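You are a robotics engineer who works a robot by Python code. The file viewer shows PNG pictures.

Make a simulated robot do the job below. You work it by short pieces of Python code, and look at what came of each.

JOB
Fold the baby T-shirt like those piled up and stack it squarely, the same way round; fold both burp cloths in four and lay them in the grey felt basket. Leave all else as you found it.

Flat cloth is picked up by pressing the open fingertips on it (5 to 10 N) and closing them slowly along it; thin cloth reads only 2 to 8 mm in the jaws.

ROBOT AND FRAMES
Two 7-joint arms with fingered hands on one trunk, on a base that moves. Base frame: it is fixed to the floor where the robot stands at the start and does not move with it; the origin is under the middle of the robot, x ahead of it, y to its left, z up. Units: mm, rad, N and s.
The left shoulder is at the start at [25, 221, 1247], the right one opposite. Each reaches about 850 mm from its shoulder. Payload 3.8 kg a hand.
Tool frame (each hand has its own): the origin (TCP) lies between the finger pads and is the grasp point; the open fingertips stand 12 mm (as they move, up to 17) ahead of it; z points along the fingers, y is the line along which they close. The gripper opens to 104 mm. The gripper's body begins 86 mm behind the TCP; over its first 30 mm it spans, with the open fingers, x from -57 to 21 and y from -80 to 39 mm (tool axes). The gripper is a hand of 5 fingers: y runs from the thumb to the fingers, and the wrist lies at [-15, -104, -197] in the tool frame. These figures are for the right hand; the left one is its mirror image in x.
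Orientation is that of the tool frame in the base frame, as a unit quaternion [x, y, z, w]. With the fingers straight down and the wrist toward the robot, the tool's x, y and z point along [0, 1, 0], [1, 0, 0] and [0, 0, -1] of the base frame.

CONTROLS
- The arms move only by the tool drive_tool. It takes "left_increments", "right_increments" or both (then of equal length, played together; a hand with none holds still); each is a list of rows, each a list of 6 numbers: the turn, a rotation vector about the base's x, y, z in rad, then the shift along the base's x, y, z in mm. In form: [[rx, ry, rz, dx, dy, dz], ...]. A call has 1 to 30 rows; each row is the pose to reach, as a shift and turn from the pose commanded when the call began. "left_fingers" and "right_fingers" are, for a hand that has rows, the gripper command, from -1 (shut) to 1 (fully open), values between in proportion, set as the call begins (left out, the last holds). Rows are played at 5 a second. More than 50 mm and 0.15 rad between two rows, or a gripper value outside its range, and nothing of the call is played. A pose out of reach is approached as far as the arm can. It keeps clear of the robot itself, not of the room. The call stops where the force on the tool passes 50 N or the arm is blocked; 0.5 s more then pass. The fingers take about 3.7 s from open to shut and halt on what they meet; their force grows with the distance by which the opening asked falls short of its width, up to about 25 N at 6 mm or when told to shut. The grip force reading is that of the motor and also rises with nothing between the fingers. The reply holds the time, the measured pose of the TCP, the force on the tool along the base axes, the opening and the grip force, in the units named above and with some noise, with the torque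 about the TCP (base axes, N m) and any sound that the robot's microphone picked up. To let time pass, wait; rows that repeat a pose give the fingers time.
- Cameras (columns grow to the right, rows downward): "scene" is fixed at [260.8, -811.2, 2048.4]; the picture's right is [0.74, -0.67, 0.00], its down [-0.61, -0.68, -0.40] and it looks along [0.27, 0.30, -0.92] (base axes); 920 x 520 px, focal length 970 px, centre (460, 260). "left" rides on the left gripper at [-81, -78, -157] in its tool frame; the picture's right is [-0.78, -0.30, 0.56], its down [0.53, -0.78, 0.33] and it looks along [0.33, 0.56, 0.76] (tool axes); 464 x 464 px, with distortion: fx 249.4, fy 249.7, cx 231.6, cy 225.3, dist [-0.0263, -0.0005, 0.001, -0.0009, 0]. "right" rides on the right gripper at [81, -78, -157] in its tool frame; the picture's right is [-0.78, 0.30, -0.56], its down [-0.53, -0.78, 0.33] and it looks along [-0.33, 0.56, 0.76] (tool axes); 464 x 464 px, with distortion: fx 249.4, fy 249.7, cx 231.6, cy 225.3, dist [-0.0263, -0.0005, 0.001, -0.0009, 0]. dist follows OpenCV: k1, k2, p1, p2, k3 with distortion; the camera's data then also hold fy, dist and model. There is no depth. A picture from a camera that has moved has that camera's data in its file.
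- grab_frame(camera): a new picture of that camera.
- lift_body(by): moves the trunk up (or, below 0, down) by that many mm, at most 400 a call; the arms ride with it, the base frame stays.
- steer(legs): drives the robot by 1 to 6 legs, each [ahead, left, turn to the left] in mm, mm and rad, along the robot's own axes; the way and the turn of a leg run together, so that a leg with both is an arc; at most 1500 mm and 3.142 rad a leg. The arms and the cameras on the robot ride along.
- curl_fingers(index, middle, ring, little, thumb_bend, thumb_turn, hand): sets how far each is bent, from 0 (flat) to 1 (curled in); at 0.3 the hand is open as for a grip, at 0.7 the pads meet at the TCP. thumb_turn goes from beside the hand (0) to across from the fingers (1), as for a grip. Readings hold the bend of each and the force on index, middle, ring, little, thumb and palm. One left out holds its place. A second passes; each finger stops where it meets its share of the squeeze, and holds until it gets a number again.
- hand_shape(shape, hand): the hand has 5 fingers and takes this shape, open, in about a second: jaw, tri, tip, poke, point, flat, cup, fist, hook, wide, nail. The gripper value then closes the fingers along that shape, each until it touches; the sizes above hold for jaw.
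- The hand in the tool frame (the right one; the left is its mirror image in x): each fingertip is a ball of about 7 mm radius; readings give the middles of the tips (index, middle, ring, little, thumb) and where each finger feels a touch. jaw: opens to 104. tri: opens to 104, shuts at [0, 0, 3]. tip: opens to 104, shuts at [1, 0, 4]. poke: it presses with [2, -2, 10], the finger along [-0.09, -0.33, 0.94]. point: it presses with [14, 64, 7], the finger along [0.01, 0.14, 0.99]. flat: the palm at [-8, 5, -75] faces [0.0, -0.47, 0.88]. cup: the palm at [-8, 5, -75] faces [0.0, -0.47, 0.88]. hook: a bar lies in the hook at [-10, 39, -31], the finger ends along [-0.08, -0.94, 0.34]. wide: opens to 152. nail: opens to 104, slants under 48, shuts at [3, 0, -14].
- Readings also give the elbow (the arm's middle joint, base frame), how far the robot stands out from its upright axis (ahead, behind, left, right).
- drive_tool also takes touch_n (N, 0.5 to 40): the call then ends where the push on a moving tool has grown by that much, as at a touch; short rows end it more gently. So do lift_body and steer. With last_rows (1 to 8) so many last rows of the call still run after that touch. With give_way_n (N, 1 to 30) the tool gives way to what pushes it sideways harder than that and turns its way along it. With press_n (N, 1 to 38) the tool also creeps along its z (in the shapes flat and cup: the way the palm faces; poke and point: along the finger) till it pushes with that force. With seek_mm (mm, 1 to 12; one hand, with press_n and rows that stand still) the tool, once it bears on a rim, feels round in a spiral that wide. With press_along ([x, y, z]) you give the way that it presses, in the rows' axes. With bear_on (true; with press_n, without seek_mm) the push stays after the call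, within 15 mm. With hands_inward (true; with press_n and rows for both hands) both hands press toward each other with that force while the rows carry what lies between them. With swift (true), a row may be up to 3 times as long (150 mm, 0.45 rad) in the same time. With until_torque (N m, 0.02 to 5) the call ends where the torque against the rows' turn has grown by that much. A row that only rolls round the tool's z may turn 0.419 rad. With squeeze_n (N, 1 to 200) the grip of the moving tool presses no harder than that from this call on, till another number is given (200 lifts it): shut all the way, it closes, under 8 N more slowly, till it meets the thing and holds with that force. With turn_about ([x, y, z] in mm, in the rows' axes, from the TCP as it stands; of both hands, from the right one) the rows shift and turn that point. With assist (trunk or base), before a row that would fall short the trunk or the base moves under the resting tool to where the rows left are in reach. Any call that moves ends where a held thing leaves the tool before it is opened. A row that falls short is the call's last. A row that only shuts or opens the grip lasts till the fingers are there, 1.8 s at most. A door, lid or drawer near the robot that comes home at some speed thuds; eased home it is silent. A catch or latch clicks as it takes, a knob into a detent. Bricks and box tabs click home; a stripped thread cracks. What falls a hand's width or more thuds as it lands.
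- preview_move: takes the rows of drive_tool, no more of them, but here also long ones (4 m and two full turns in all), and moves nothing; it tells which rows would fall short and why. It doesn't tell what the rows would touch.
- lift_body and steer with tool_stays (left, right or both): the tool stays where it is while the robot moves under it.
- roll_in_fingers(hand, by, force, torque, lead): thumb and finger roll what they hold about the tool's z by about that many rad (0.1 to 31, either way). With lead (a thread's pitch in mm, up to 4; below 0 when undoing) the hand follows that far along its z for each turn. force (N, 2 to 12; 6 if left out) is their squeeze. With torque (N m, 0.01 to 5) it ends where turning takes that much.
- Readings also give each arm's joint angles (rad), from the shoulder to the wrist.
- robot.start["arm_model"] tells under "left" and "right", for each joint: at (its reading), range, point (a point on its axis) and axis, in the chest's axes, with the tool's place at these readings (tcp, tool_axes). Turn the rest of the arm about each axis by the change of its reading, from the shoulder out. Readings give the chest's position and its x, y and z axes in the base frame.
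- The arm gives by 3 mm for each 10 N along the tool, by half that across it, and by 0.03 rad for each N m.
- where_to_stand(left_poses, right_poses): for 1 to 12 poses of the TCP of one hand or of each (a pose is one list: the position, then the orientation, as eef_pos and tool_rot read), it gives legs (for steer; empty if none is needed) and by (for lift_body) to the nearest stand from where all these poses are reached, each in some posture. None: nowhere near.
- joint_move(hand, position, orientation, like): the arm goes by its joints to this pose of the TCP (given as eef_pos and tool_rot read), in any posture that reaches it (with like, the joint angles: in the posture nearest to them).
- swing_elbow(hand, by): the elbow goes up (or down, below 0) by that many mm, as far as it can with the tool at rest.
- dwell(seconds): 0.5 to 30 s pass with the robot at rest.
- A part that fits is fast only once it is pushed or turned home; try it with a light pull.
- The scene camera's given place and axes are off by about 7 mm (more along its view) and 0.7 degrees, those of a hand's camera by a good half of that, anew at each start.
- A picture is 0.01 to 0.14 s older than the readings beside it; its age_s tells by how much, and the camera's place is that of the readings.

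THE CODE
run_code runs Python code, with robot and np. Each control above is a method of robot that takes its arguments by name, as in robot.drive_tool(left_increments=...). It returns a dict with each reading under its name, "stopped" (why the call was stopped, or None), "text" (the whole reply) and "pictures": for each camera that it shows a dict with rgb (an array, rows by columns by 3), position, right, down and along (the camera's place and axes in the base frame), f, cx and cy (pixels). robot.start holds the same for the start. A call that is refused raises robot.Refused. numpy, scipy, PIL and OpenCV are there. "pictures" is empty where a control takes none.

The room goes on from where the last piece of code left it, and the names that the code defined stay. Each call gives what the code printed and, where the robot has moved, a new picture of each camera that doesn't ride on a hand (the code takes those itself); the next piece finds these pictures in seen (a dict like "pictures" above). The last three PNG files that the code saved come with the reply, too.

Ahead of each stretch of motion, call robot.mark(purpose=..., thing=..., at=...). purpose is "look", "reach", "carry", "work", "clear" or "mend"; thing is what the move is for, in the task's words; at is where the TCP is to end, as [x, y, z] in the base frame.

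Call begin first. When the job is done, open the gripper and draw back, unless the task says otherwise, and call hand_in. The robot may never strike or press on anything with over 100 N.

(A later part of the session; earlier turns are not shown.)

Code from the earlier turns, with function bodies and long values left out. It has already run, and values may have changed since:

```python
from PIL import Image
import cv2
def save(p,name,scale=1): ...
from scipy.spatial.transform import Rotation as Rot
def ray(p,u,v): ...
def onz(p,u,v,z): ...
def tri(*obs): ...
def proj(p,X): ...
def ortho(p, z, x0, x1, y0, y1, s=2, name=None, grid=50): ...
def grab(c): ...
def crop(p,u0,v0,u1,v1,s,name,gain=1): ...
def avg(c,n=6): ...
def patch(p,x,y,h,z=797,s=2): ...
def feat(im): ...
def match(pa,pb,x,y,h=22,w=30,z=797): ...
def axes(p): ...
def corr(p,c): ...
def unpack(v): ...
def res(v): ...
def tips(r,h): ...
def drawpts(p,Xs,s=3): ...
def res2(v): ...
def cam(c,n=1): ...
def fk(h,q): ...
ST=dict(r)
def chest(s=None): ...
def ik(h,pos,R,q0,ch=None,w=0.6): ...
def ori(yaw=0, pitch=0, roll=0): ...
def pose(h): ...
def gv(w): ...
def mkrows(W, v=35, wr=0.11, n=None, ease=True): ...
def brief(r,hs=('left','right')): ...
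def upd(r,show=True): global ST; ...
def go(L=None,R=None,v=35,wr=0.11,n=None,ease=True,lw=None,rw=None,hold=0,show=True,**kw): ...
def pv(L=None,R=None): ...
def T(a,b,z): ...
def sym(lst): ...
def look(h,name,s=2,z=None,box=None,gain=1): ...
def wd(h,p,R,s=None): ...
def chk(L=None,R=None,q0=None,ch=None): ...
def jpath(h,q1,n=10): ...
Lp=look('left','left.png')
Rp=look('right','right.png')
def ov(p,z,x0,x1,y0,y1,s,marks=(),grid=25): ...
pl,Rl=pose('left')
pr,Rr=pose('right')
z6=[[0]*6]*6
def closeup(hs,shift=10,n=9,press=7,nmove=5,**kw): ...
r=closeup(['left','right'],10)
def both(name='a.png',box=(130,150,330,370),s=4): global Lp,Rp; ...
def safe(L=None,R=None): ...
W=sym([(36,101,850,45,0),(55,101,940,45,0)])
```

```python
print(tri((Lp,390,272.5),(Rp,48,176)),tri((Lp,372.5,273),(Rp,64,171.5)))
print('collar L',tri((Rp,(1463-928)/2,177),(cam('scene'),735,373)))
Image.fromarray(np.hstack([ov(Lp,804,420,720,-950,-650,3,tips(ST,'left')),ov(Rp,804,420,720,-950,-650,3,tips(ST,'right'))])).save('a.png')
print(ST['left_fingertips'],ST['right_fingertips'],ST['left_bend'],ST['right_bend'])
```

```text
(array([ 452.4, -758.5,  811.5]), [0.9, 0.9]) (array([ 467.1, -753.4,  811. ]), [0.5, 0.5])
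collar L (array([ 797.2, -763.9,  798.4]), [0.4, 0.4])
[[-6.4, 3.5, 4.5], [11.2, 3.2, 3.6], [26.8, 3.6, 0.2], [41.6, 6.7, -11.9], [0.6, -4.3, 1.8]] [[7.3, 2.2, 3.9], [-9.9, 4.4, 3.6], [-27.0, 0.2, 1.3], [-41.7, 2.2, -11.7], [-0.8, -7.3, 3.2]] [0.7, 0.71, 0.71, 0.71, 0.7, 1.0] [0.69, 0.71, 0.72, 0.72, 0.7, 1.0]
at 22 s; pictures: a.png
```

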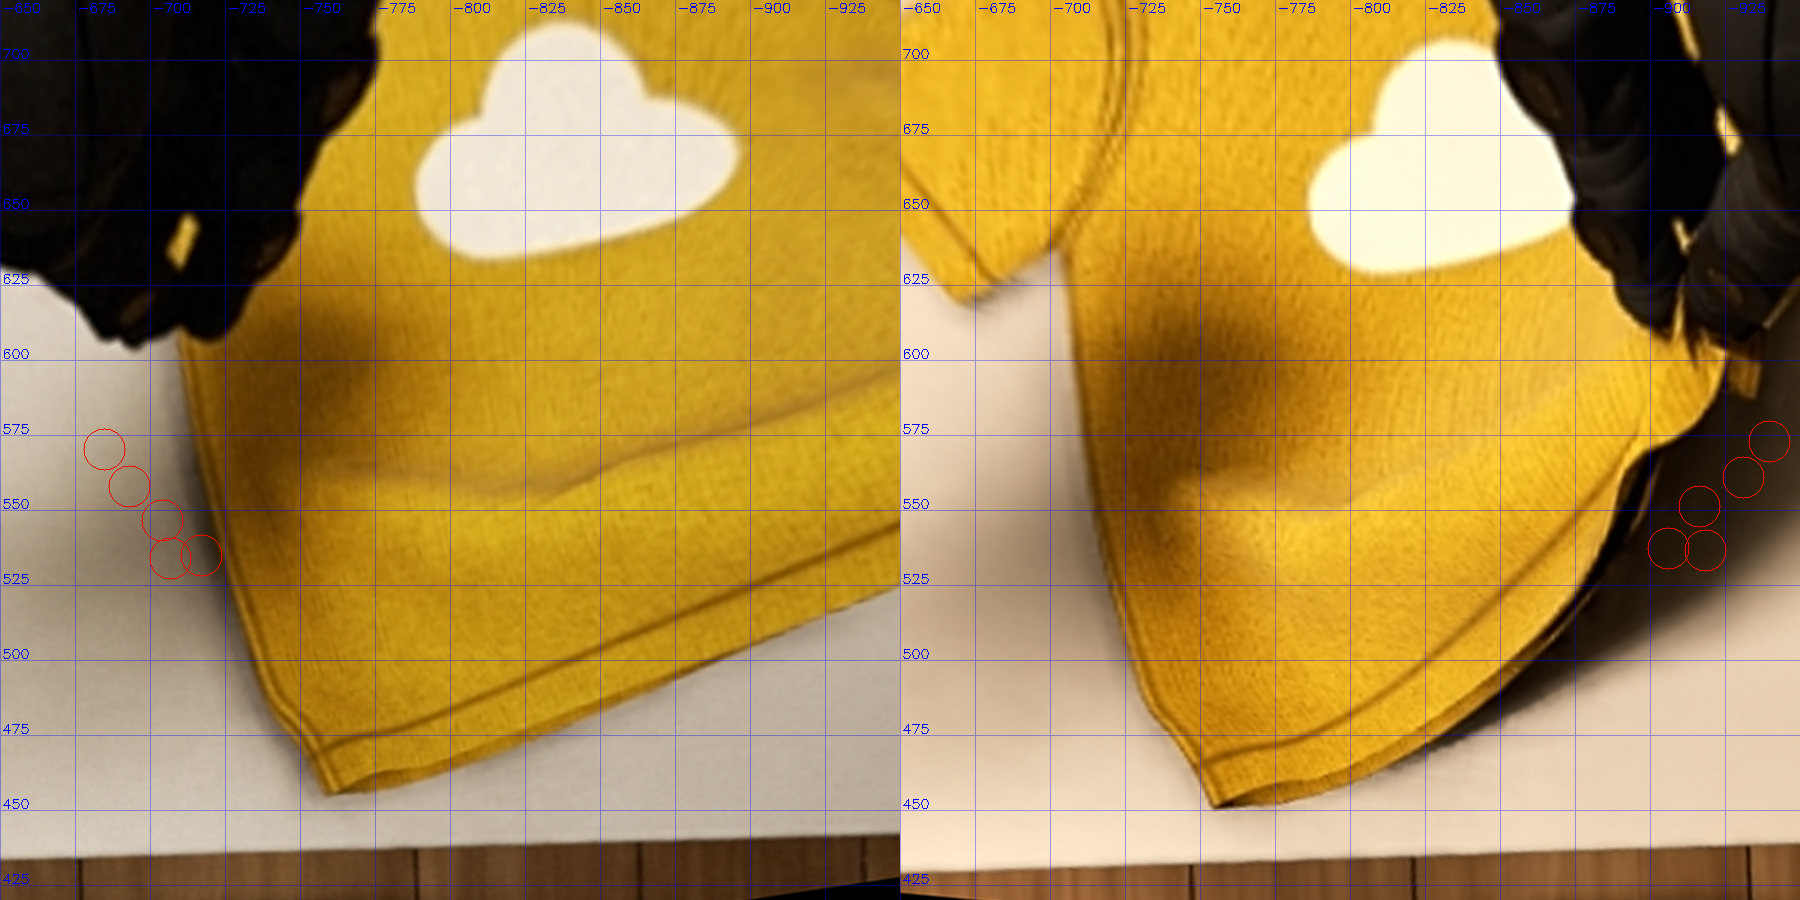

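```python
robot.mark(purpose="mend",thing="baby T-shirt hem corner",at=[496,-778,815])
Wl=[([505,-768,880],ori(-30)),([496,-778,850],ori(-27)),([496,-778,824],ori(-27))]
assert safe(L=Wl)
go(L=Wl,lw=46,v=16,show=False)
def press(hs,n=6,f=7):
    return upd(robot.drive_tool(press_n=f,**{h+'_increments':[[0]*6]*n for h in hs}))
press(['left'],6,8)
both(box=(100,100,364,380),s=3)
```

```text
t 26.0 stopped: None
  left [495.6, -778.6, 815.1] ypr [-27.   0.  -0.] F [0.1, -0.3, 7.3] w 47.3 g 0.1 ff [0.1, 0.0, 0.0, 0.0, 0.0, 0.1] q [0.7, 0.8, -1.18, 2.35, 0.34, -1.31, 0.89] el [312.1, -403.1, 977.9]
  right [540.5, -912.9, 936.8] ypr [47. -0.  0.] F [0.1, 0.4, -0.5] w 0.0 g 24.9 ff [0.0, 0.1, 0.0, 0.1, 0.1, 0.0] q [0.91, 1.05, -0.84, 2.36, 1.11, -1.23, 0.35] el [325.0, -1277.9, 1055.0]
   left joints allow a turn about the tool's z of: [3.142, -0.873]
at 26 s; pictures: scene, a.png
```

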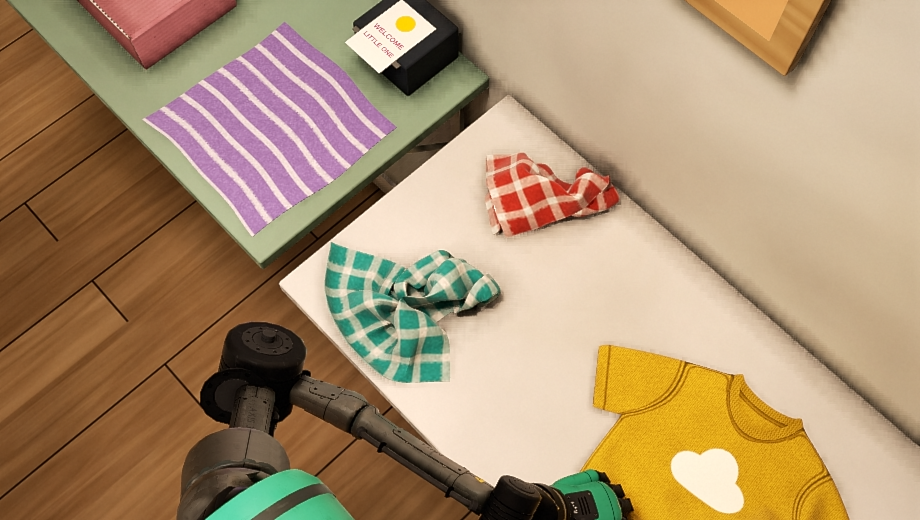

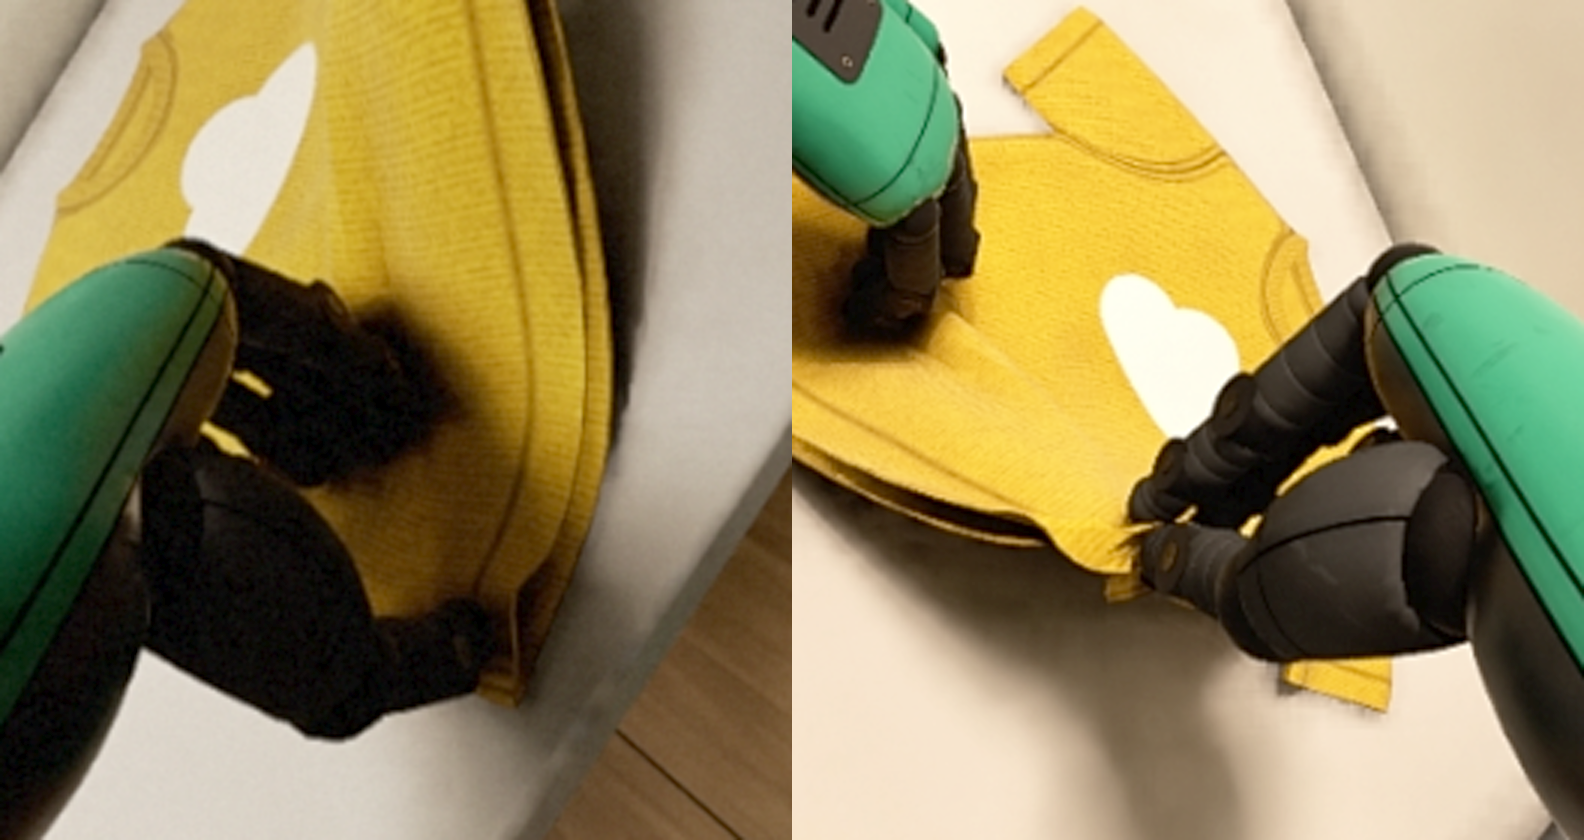

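```python
closeup(['left'],12,n=12,press=8,nmove=8)
both(box=(100,100,364,380),s=3);print(ST['left_fingertips'])
```

```text
t 29.0 stopped: None
  left [506.9, -784.7, 816.0] ypr [-27.   0.  -0.] F [0.4, -0.5, 10.8] w 0.0 g 22.4 ff [0.0, 0.0, 0.1, 0.0, 0.0, 0.1] q [0.73, 0.76, -1.17, 2.31, 0.36, -1.31, 0.87] el [318.9, -412.1, 975.0]
  right [540.6, -912.9, 936.7] ypr [47. -0.  0.] F [0.0, 0.6, -0.7] w 0.0 g 24.5 ff [0.0, 0.0, 0.0, 0.1, 0.0, 0.0] q [0.91, 1.05, -0.84, 2.36, 1.11, -1.23, 0.35] el [325.0, -1277.9, 1055.0]
   left joints allow a turn about the tool's z of: [3.142, -0.873]
[[-7.0, 4.3, 5.1], [10.1, 3.8, 3.7], [27.3, -0.6, 1.2], [43.5, 2.1, -12.5], [1.4, -11.0, 3.6]]
at 30 s; pictures: scene, a.png
```

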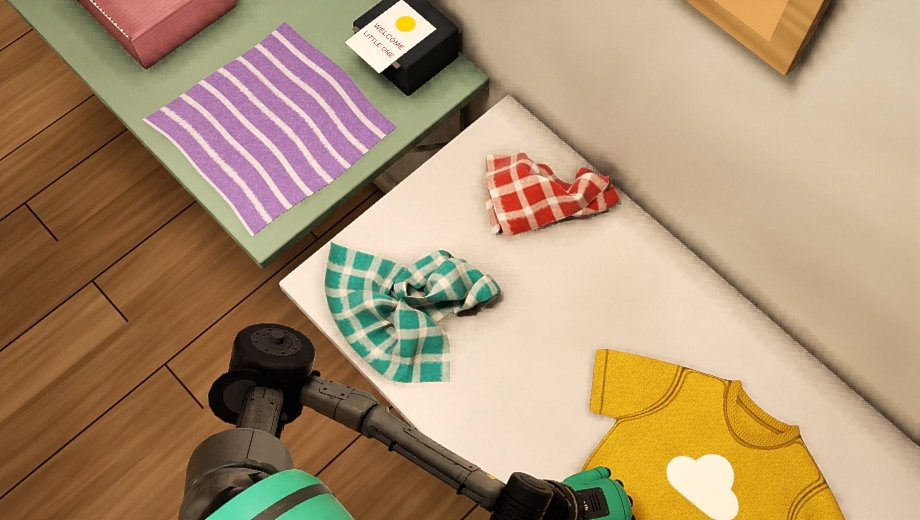

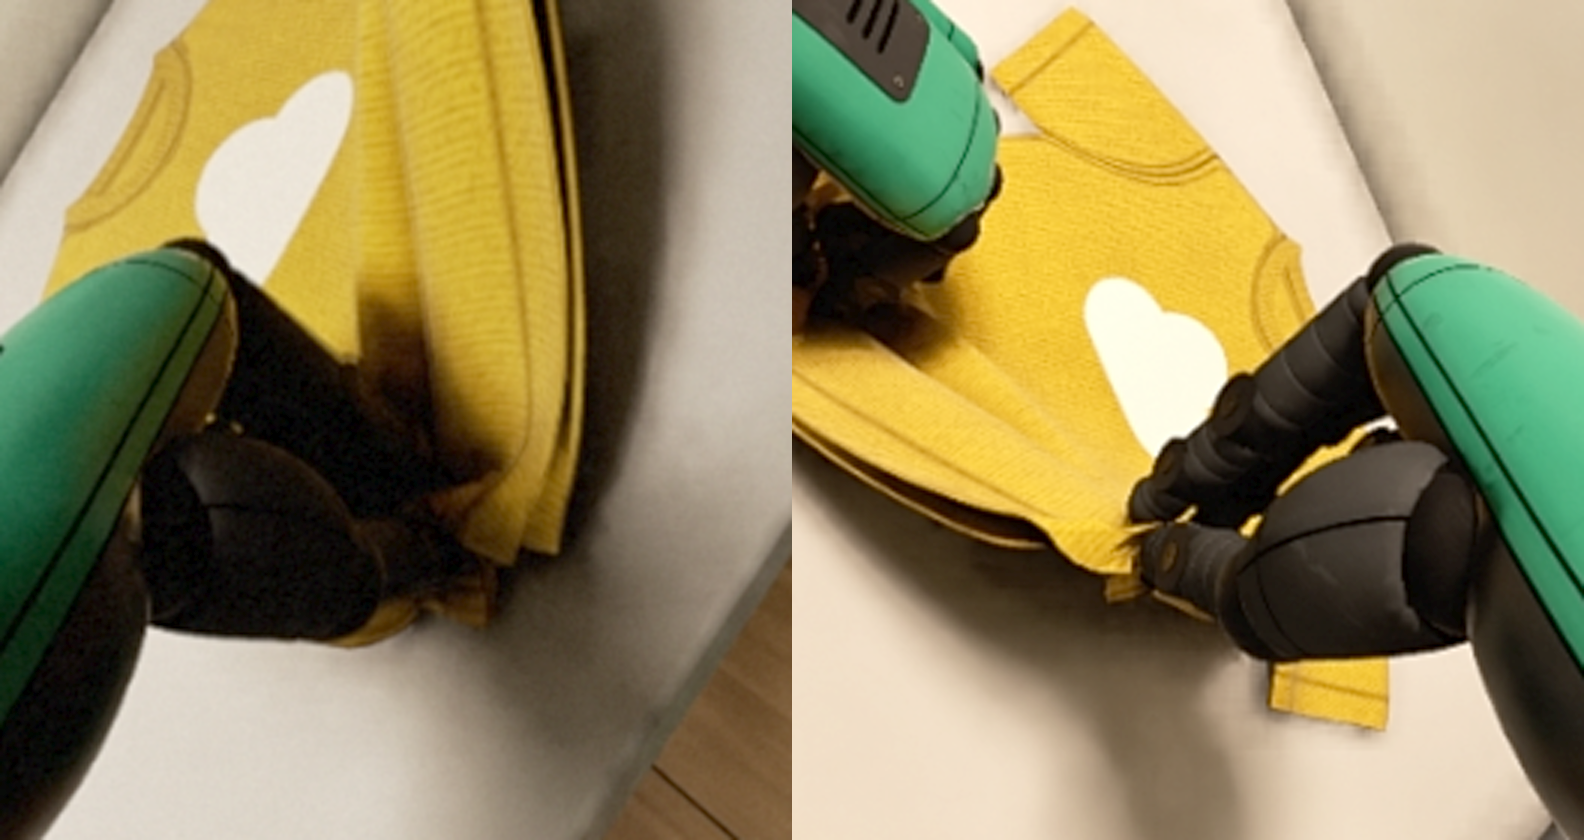

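```python
robot.mark(purpose="work",thing="baby T-shirt (turn it face down)",at=T(345,92,822).round().tolist())
W=dict(L=[([520,-765,870],ori(-32)),([540,-730,945],ori(-42)),(T(55,90,1010),ori(-44))],
       R=[([541,-911,940],ori(47)),([542,-908,955],ori(47)),(T(55,-90,1010),ori(47))])
assert safe(**W)
go(**W,v=20)
both(box=(0,0,464,464),s=2)
```

```text
t 32.8 stopped: None
  left [534.8, -719.9, 1006.2] ypr [-44.  -0.   0.] F [-0.1, -0.5, -0.5] w 0.0 g 25.2 ff [0.0, 0.0, 0.0, 0.0, 0.1, 0.0] q [1.11, 0.97, -0.79, 2.36, 1.25, -1.41, 0.43] el [343.0, -365.1, 1073.0]
  right [541.1, -901.3, 1009.9] ypr [47. -0.  0.] F [-0.1, 0.4, -0.3] w 0.0 g 25.1 ff [0.0, 0.0, 0.1, 0.0, 0.0, 0.1] q [1.09, 0.95, -0.76, 2.34, 1.26, -1.42, 0.4] el [361.1, -1260.1, 1068.0]
   left joints allow a turn about the tool's z of: [3.491, -2.967] | right joints allow a turn about the tool's z of: [2.967, -3.491]
at 34 s; pictures: scene, a.png
```

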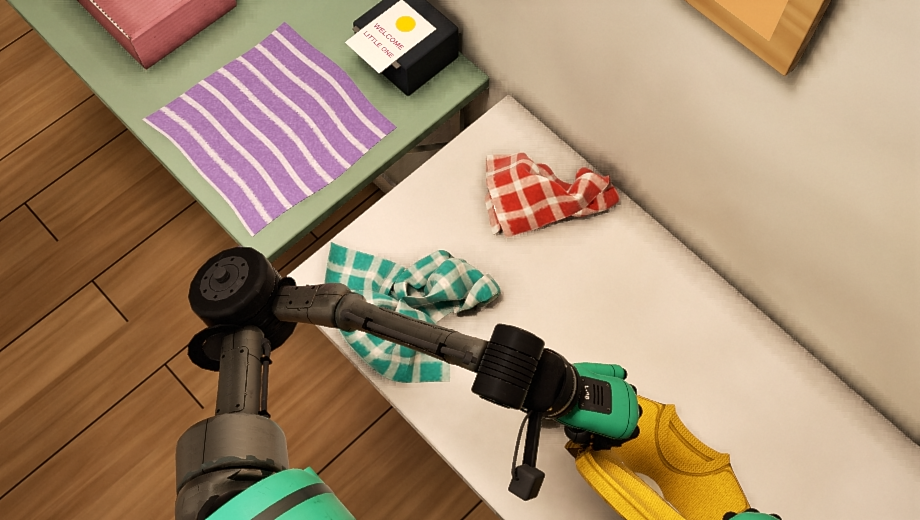

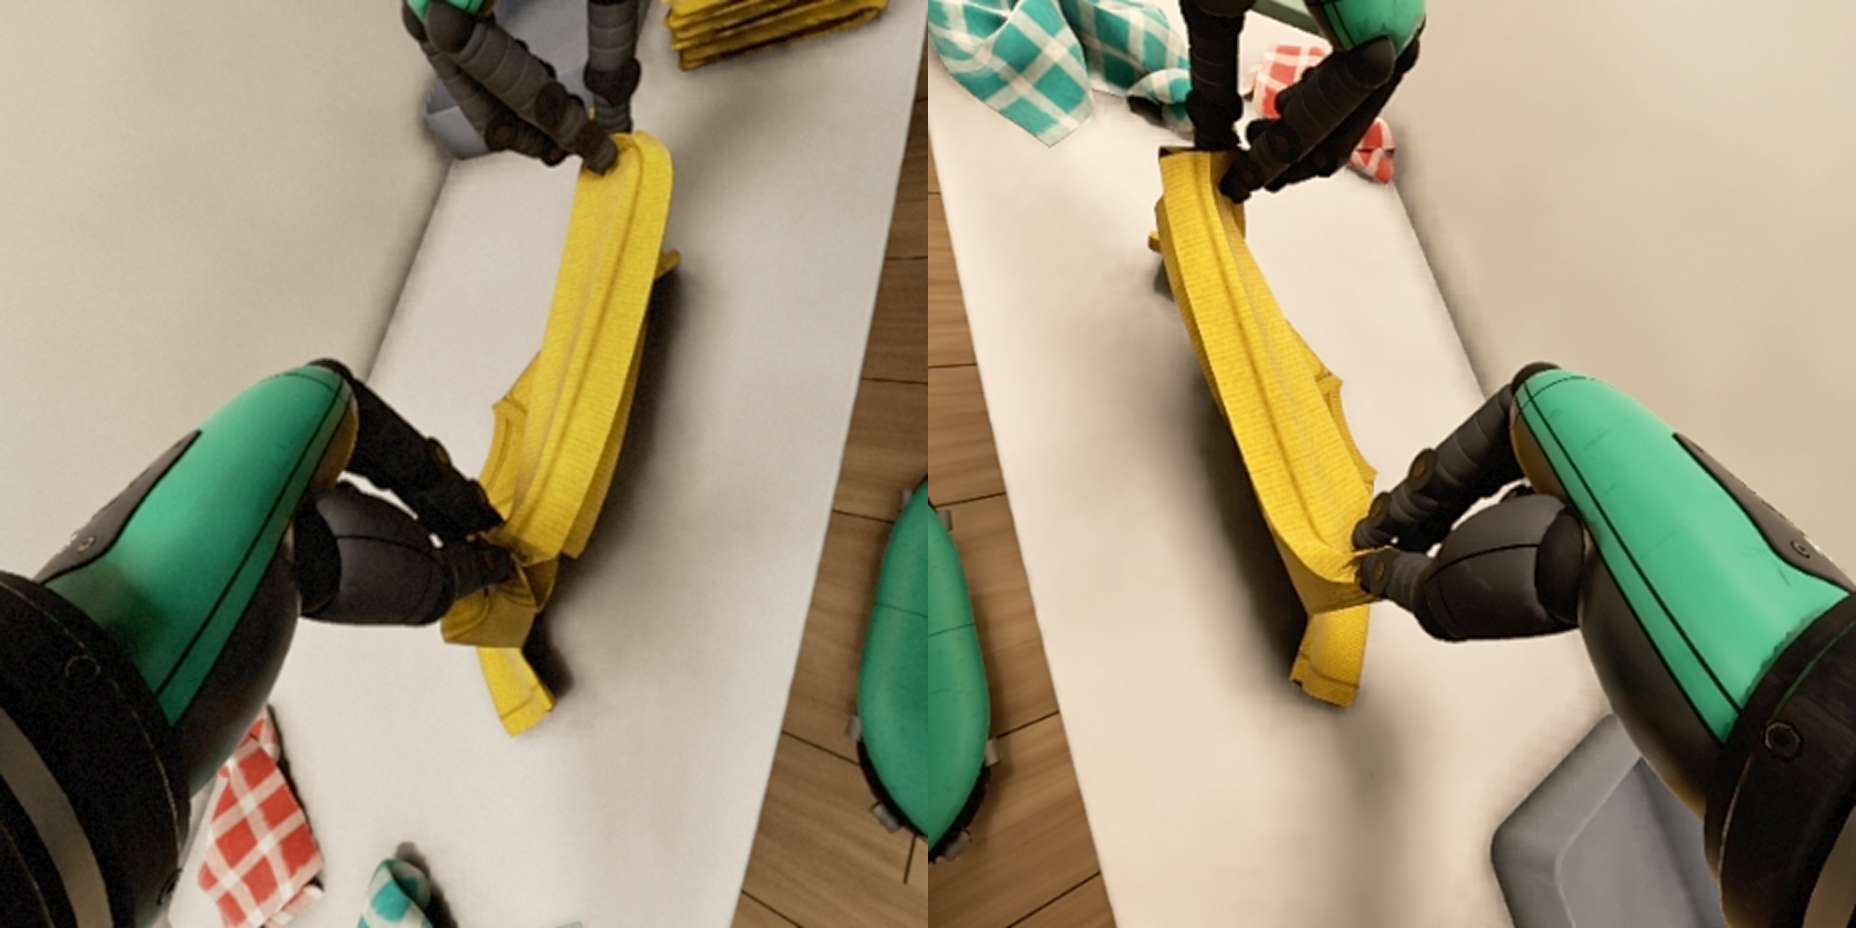

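```python
W=sym([(35,89,1080,45,0),(0,89,1150,45,0)])
assert safe(**W)
go(**W,v=22)
both(box=(0,0,464,464),s=2)
```

```text
t 39.2 stopped: None
  left [481.7, -723.3, 1149.7] ypr [-44.   0.   0.] F [0.1, -0.3, -0.3] w 0.0 g 24.3 ff [0.0, 0.1, 0.0, 0.0, 0.0, 0.1] q [1.47, 0.82, -0.61, 2.32, 1.59, -1.74, 0.61] el [392.0, -390.0, 1134.1]
  right [485.9, -901.7, 1149.9] ypr [47. -0.  0.] F [-0.1, 0.5, -0.4] w 0.0 g 24.8 ff [0.0, 0.0, 0.0, 0.0, 0.1, 0.0] q [1.46, 0.82, -0.61, 2.31, 1.6, -1.74, 0.59] el [406.1, -1236.0, 1132.0]
   left joints allow a turn about the tool's z of: [3.316, -2.967] | right joints allow a turn about the tool's z of: [2.967, -3.142]
at 40 s; pictures: scene, a.png
```

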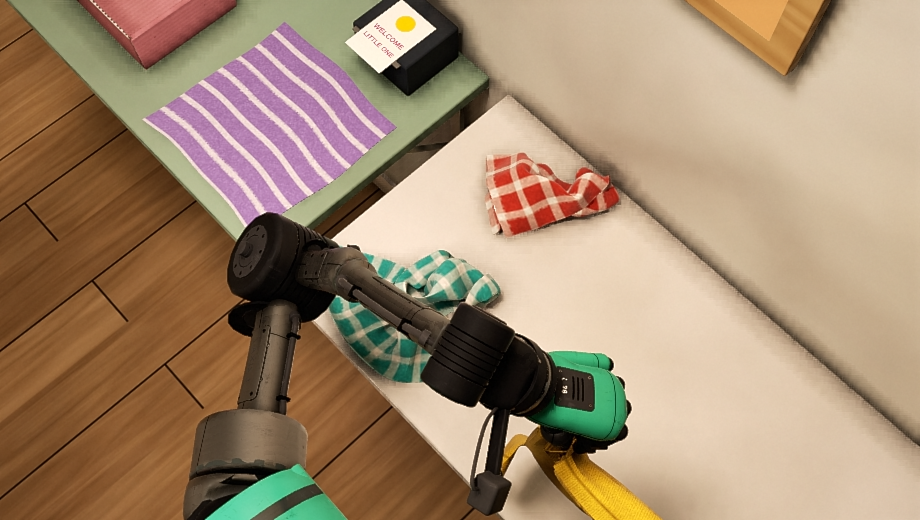

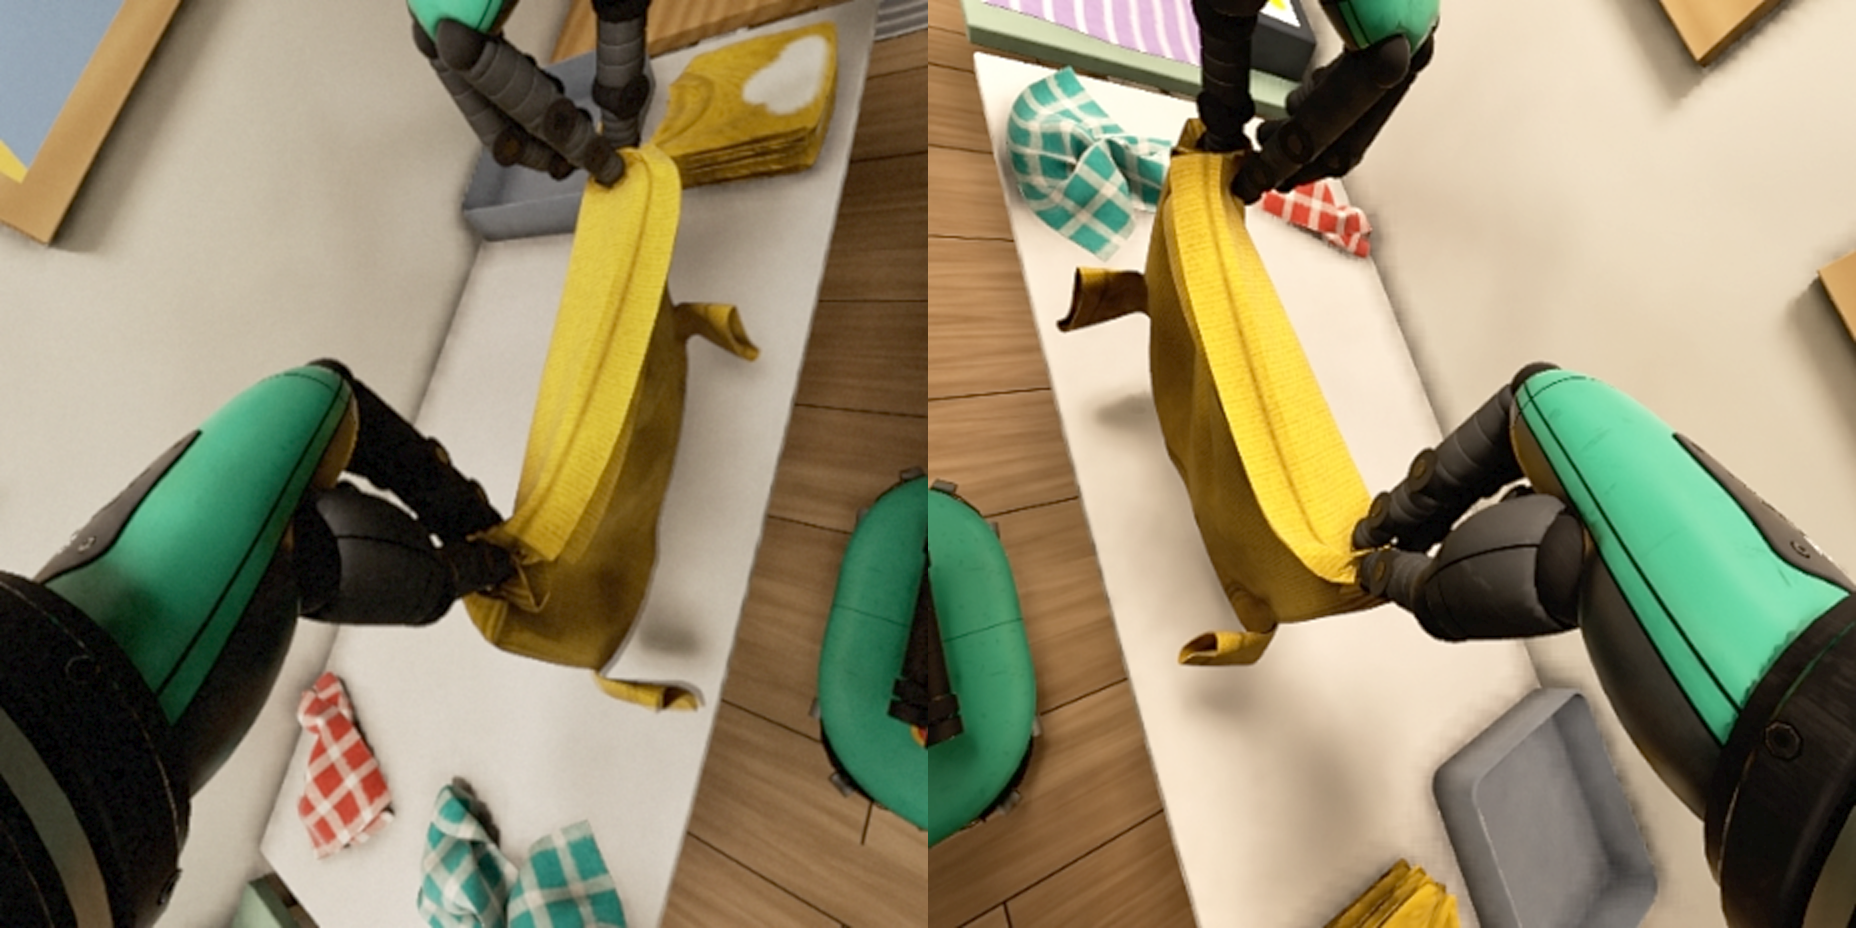

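```python
Lp,Rp=cam('left',4),cam('right',4)
print('R sleeve tip',tri((Lp,379,178),(Rp,126,331)),'R cuff low',tri((Lp,366,153),(Rp,141,316.5)))
print('L sleeve tip',tri((Lp,348.5,354),(Rp,66,164)),'L cuff low',tri((Lp,330,354),(Rp,75,134.5)))
print('L armpit',tri((Lp,299,336),(Rp,110,137)),'R armpit',tri((Lp,338,152),(Rp,173,312)))
both(box=(50,110,400,380),s=2.6)
Sc=cam('scene',3);crop(Sc,440,380,700,520,5,'b.png')
```

```text
R sleeve tip (array([ 458.7, -929.4,  906.4]), [0.9, 0.9]) R cuff low (array([ 458.8, -913.8, 1003.2]), [0.8, 0.8])
L sleeve tip (array([ 430.5, -667.6,  916.1]), [0.4, 0.4]) L cuff low (array([ 436.4, -670.7,  993.5]), [0.5, 0.5])
L armpit (array([ 476. , -673.2,  995.7]), [2.5, 2.5]) R armpit (array([ 500.3, -922.9,  990. ]), [0.0, 0.0])
at 47 s; pictures: a.png, b.png
```

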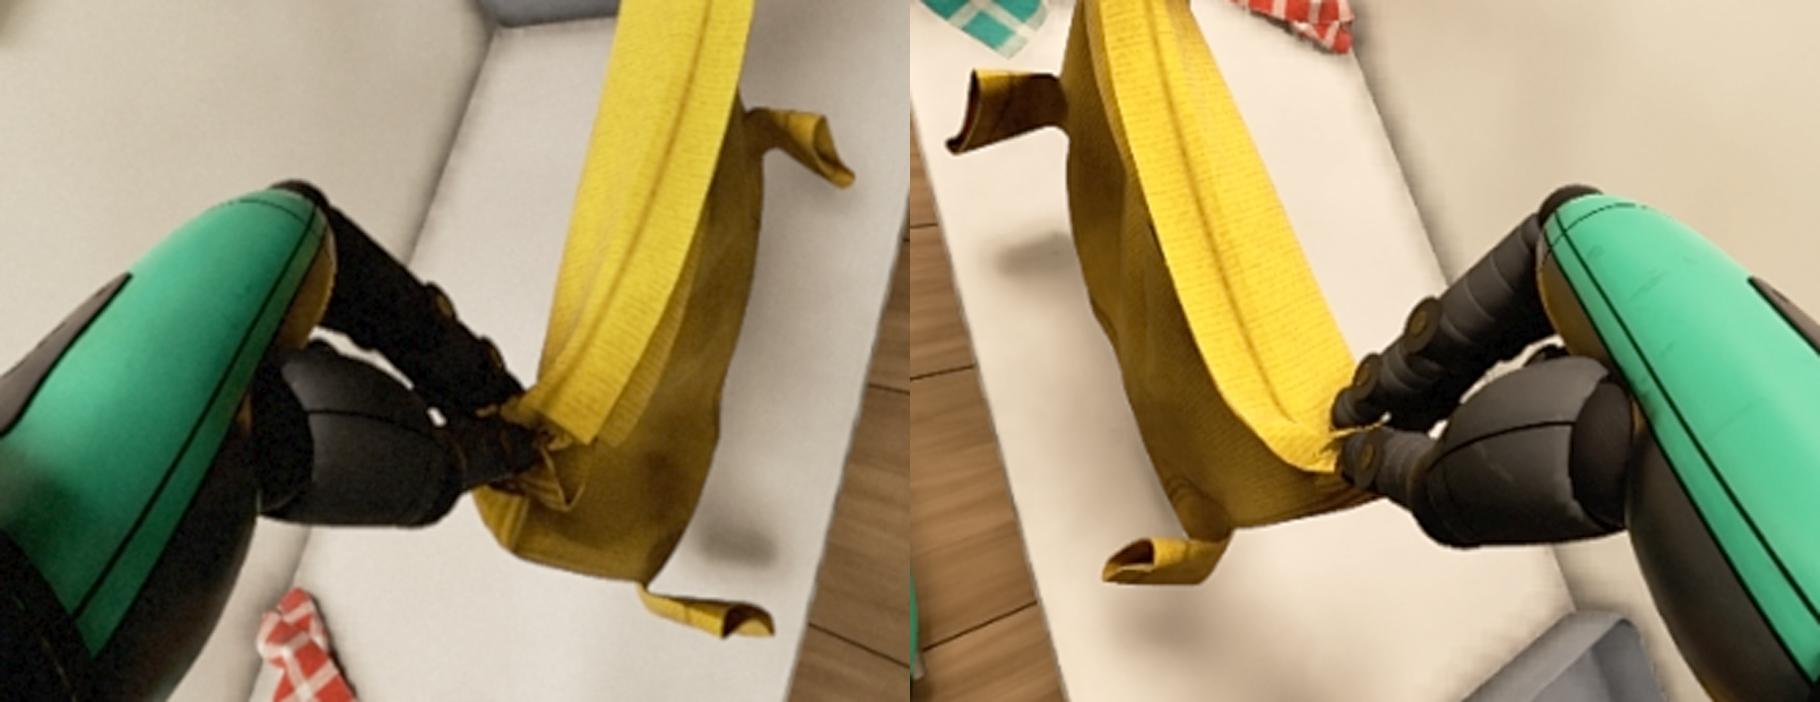

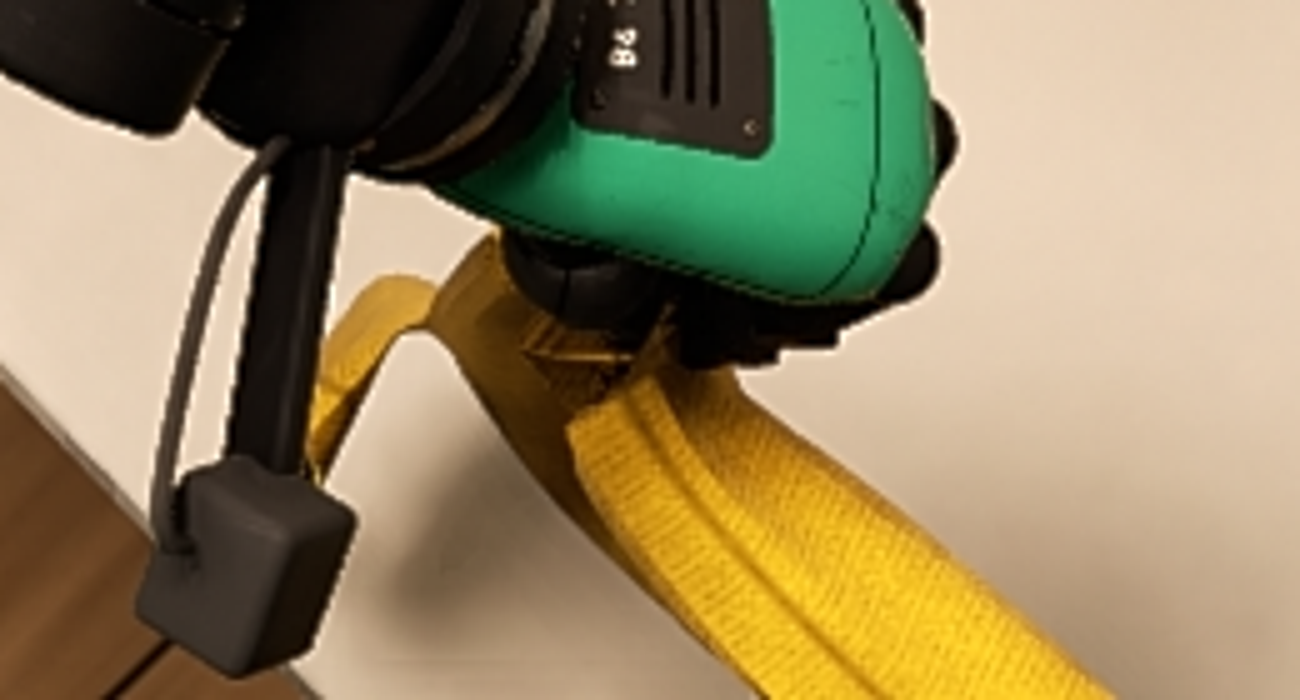

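```python
W=sym([(5,89,1118,45,0),(55,89,1088,45,0),(115,89,1045,45,0),(195,89,975,42,0)])
assert safe(**W)
go(**W,v=24)
both(box=(0,0,464,464),s=2)
```

```text
t 53.5 stopped: None
  left [676.1, -718.0, 974.8] ypr [-40.   0.  -0.] F [0.3, -0.4, -0.1] w 0.0 g 24.6 ff [0.0, 0.0, 0.0, 0.1, 0.1, 0.0] q [1.18, 0.73, -0.9, 1.84, 1.14, -1.31, 0.19] el [393.1, -414.9, 1059.0]
  right [680.6, -896.0, 975.3] ypr [44.  0.  0.] F [-0.2, 0.1, -0.1] w 0.0 g 25.2 ff [0.0, 0.0, 0.0, 0.0, 0.1, 0.1] q [1.18, 0.71, -0.89, 1.82, 1.15, -1.32, 0.16] el [408.2, -1208.0, 1057.1]
   left joints allow a turn about the tool's z of: [2.793, -3.142] | right joints allow a turn about the tool's z of: [3.142, -2.618]
at 54 s; pictures: scene, a.png
```

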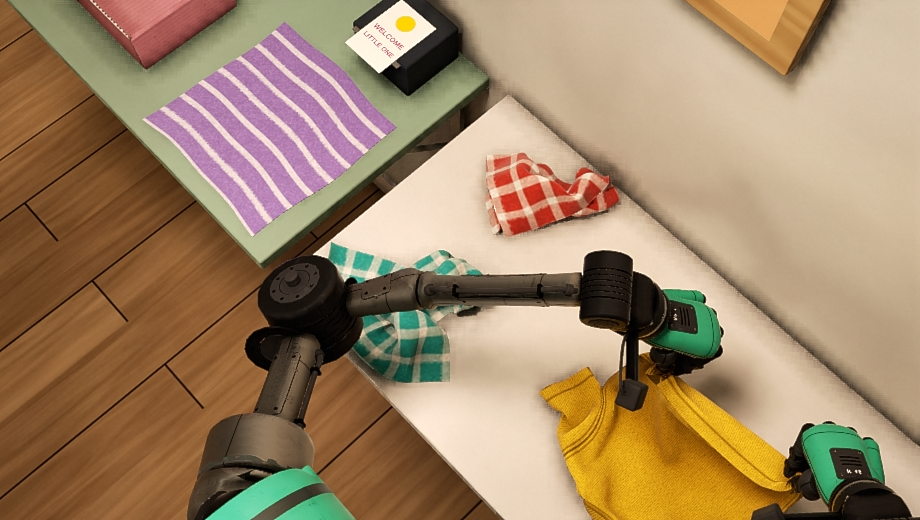

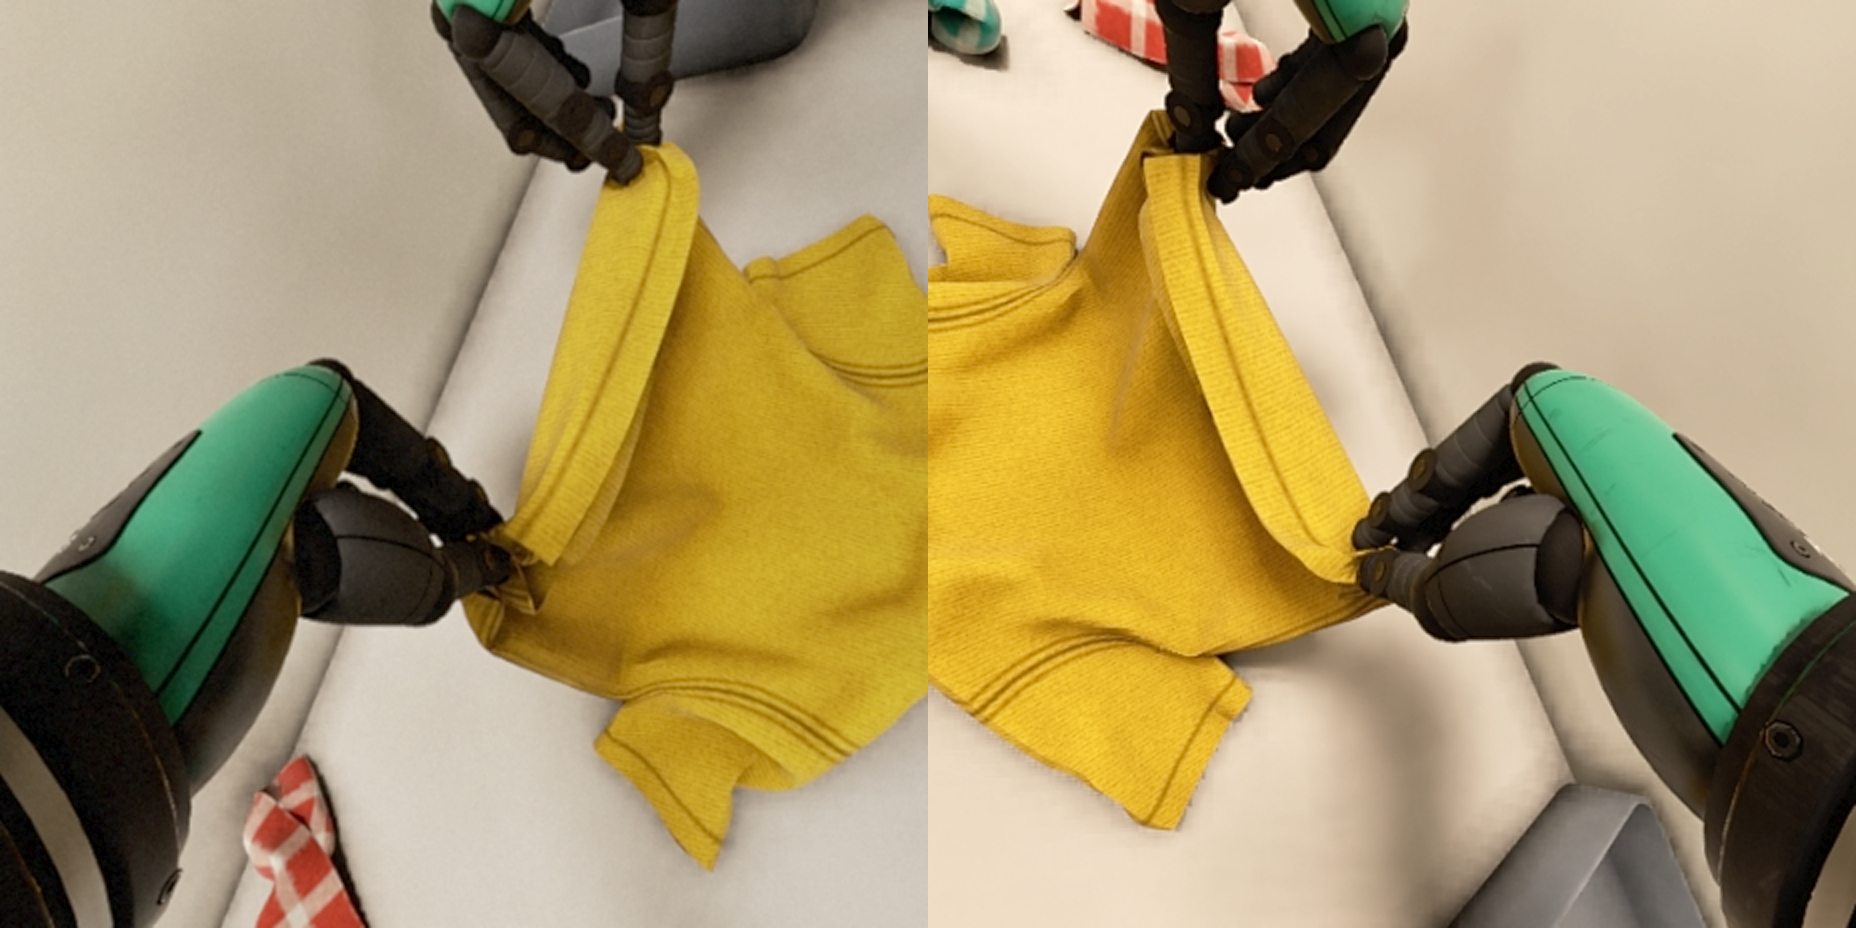

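```python
def top(name='a.png',box=(400,920,-1100,-500),s=1.5,z=803,cams=('scene','left','right'),grid=50):
    global Sc,Lp,Rp
    Sc,Lp,Rp=cam('scene',2),cam('left',2),cam('right',2);D=dict(scene=Sc,left=Lp,right=Rp)
    ims=[ortho(D[c],z,*box,s,None,grid) for c in cams]
    if name.endswith('*'):
        for im,nm in zip(ims,'abc'): Image.fromarray(im).save(nm+'.png')
    else: Image.fromarray(np.hstack(ims)).save(name)
top(box=(400,800,-1080,-550),s=1.2)
```

```text
at 59 s; pictures: a.png
```

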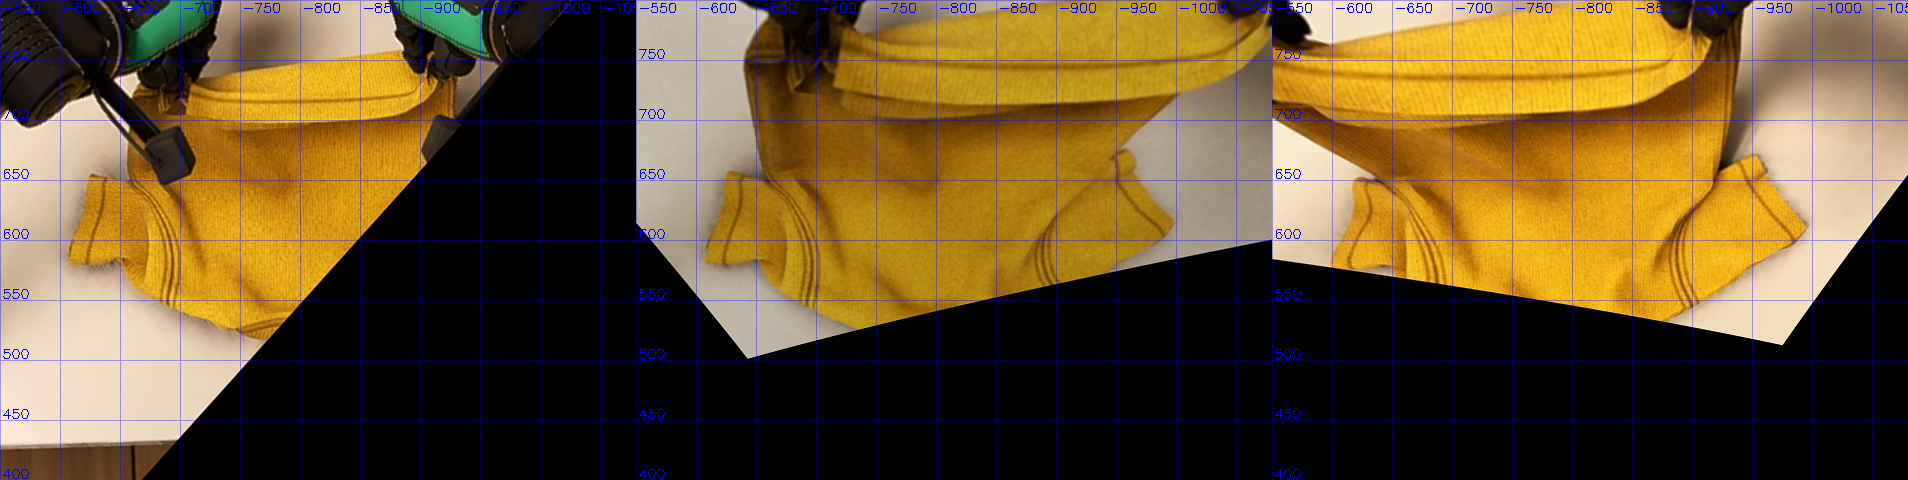

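```python
def tilt(R,deg,axis='y'): return Rot.from_euler(axis,deg,degrees=True)*R
def sym2(lst,c=0):
    return dict(L=[(T(a,c+b,z),tilt(ori(1.5-y),-p)) for a,b,z,y,p in lst],R=[(T(a,c-b,z),tilt(ori(1.5+y),-p)) for a,b,z,y,p in lst])
W=sym2([(275,89,895,38,4),(325,89,845,35,8),(339,89,826,35,8)])
assert safe(**W)
go(**W,v=20)
both(box=(0,0,464,464),s=2)
```

```text
t 64.8 stopped: None
  left [819.9, -715.0, 825.7] ypr [-33.   7.   4.] F [0.6, -0.4, 0.1] w 0.0 g 24.8 ff [0.0, 0.1, 0.0, 0.0, 0.1, 0.0] q [1.11, 0.42, -0.99, 1.15, 0.92, -0.84, -0.04] el [420.9, -496.2, 1016.0]
  right [824.2, -892.2, 825.9] ypr [37.  6. -4.] F [-0.4, -0.2, 0.2] w 0.0 g 24.4 ff [0.0, 0.1, 0.0, 0.0, 0.0, 0.0] q [1.11, 0.4, -0.98, 1.13, 0.93, -0.84, -0.08] el [433.0, -1124.9, 1017.1]
   left joints allow a turn about the tool's z of: [0.698, -1.745] | right joints allow a turn about the tool's z of: [1.745, -0.698]
at 66 s; pictures: scene, a.png
```

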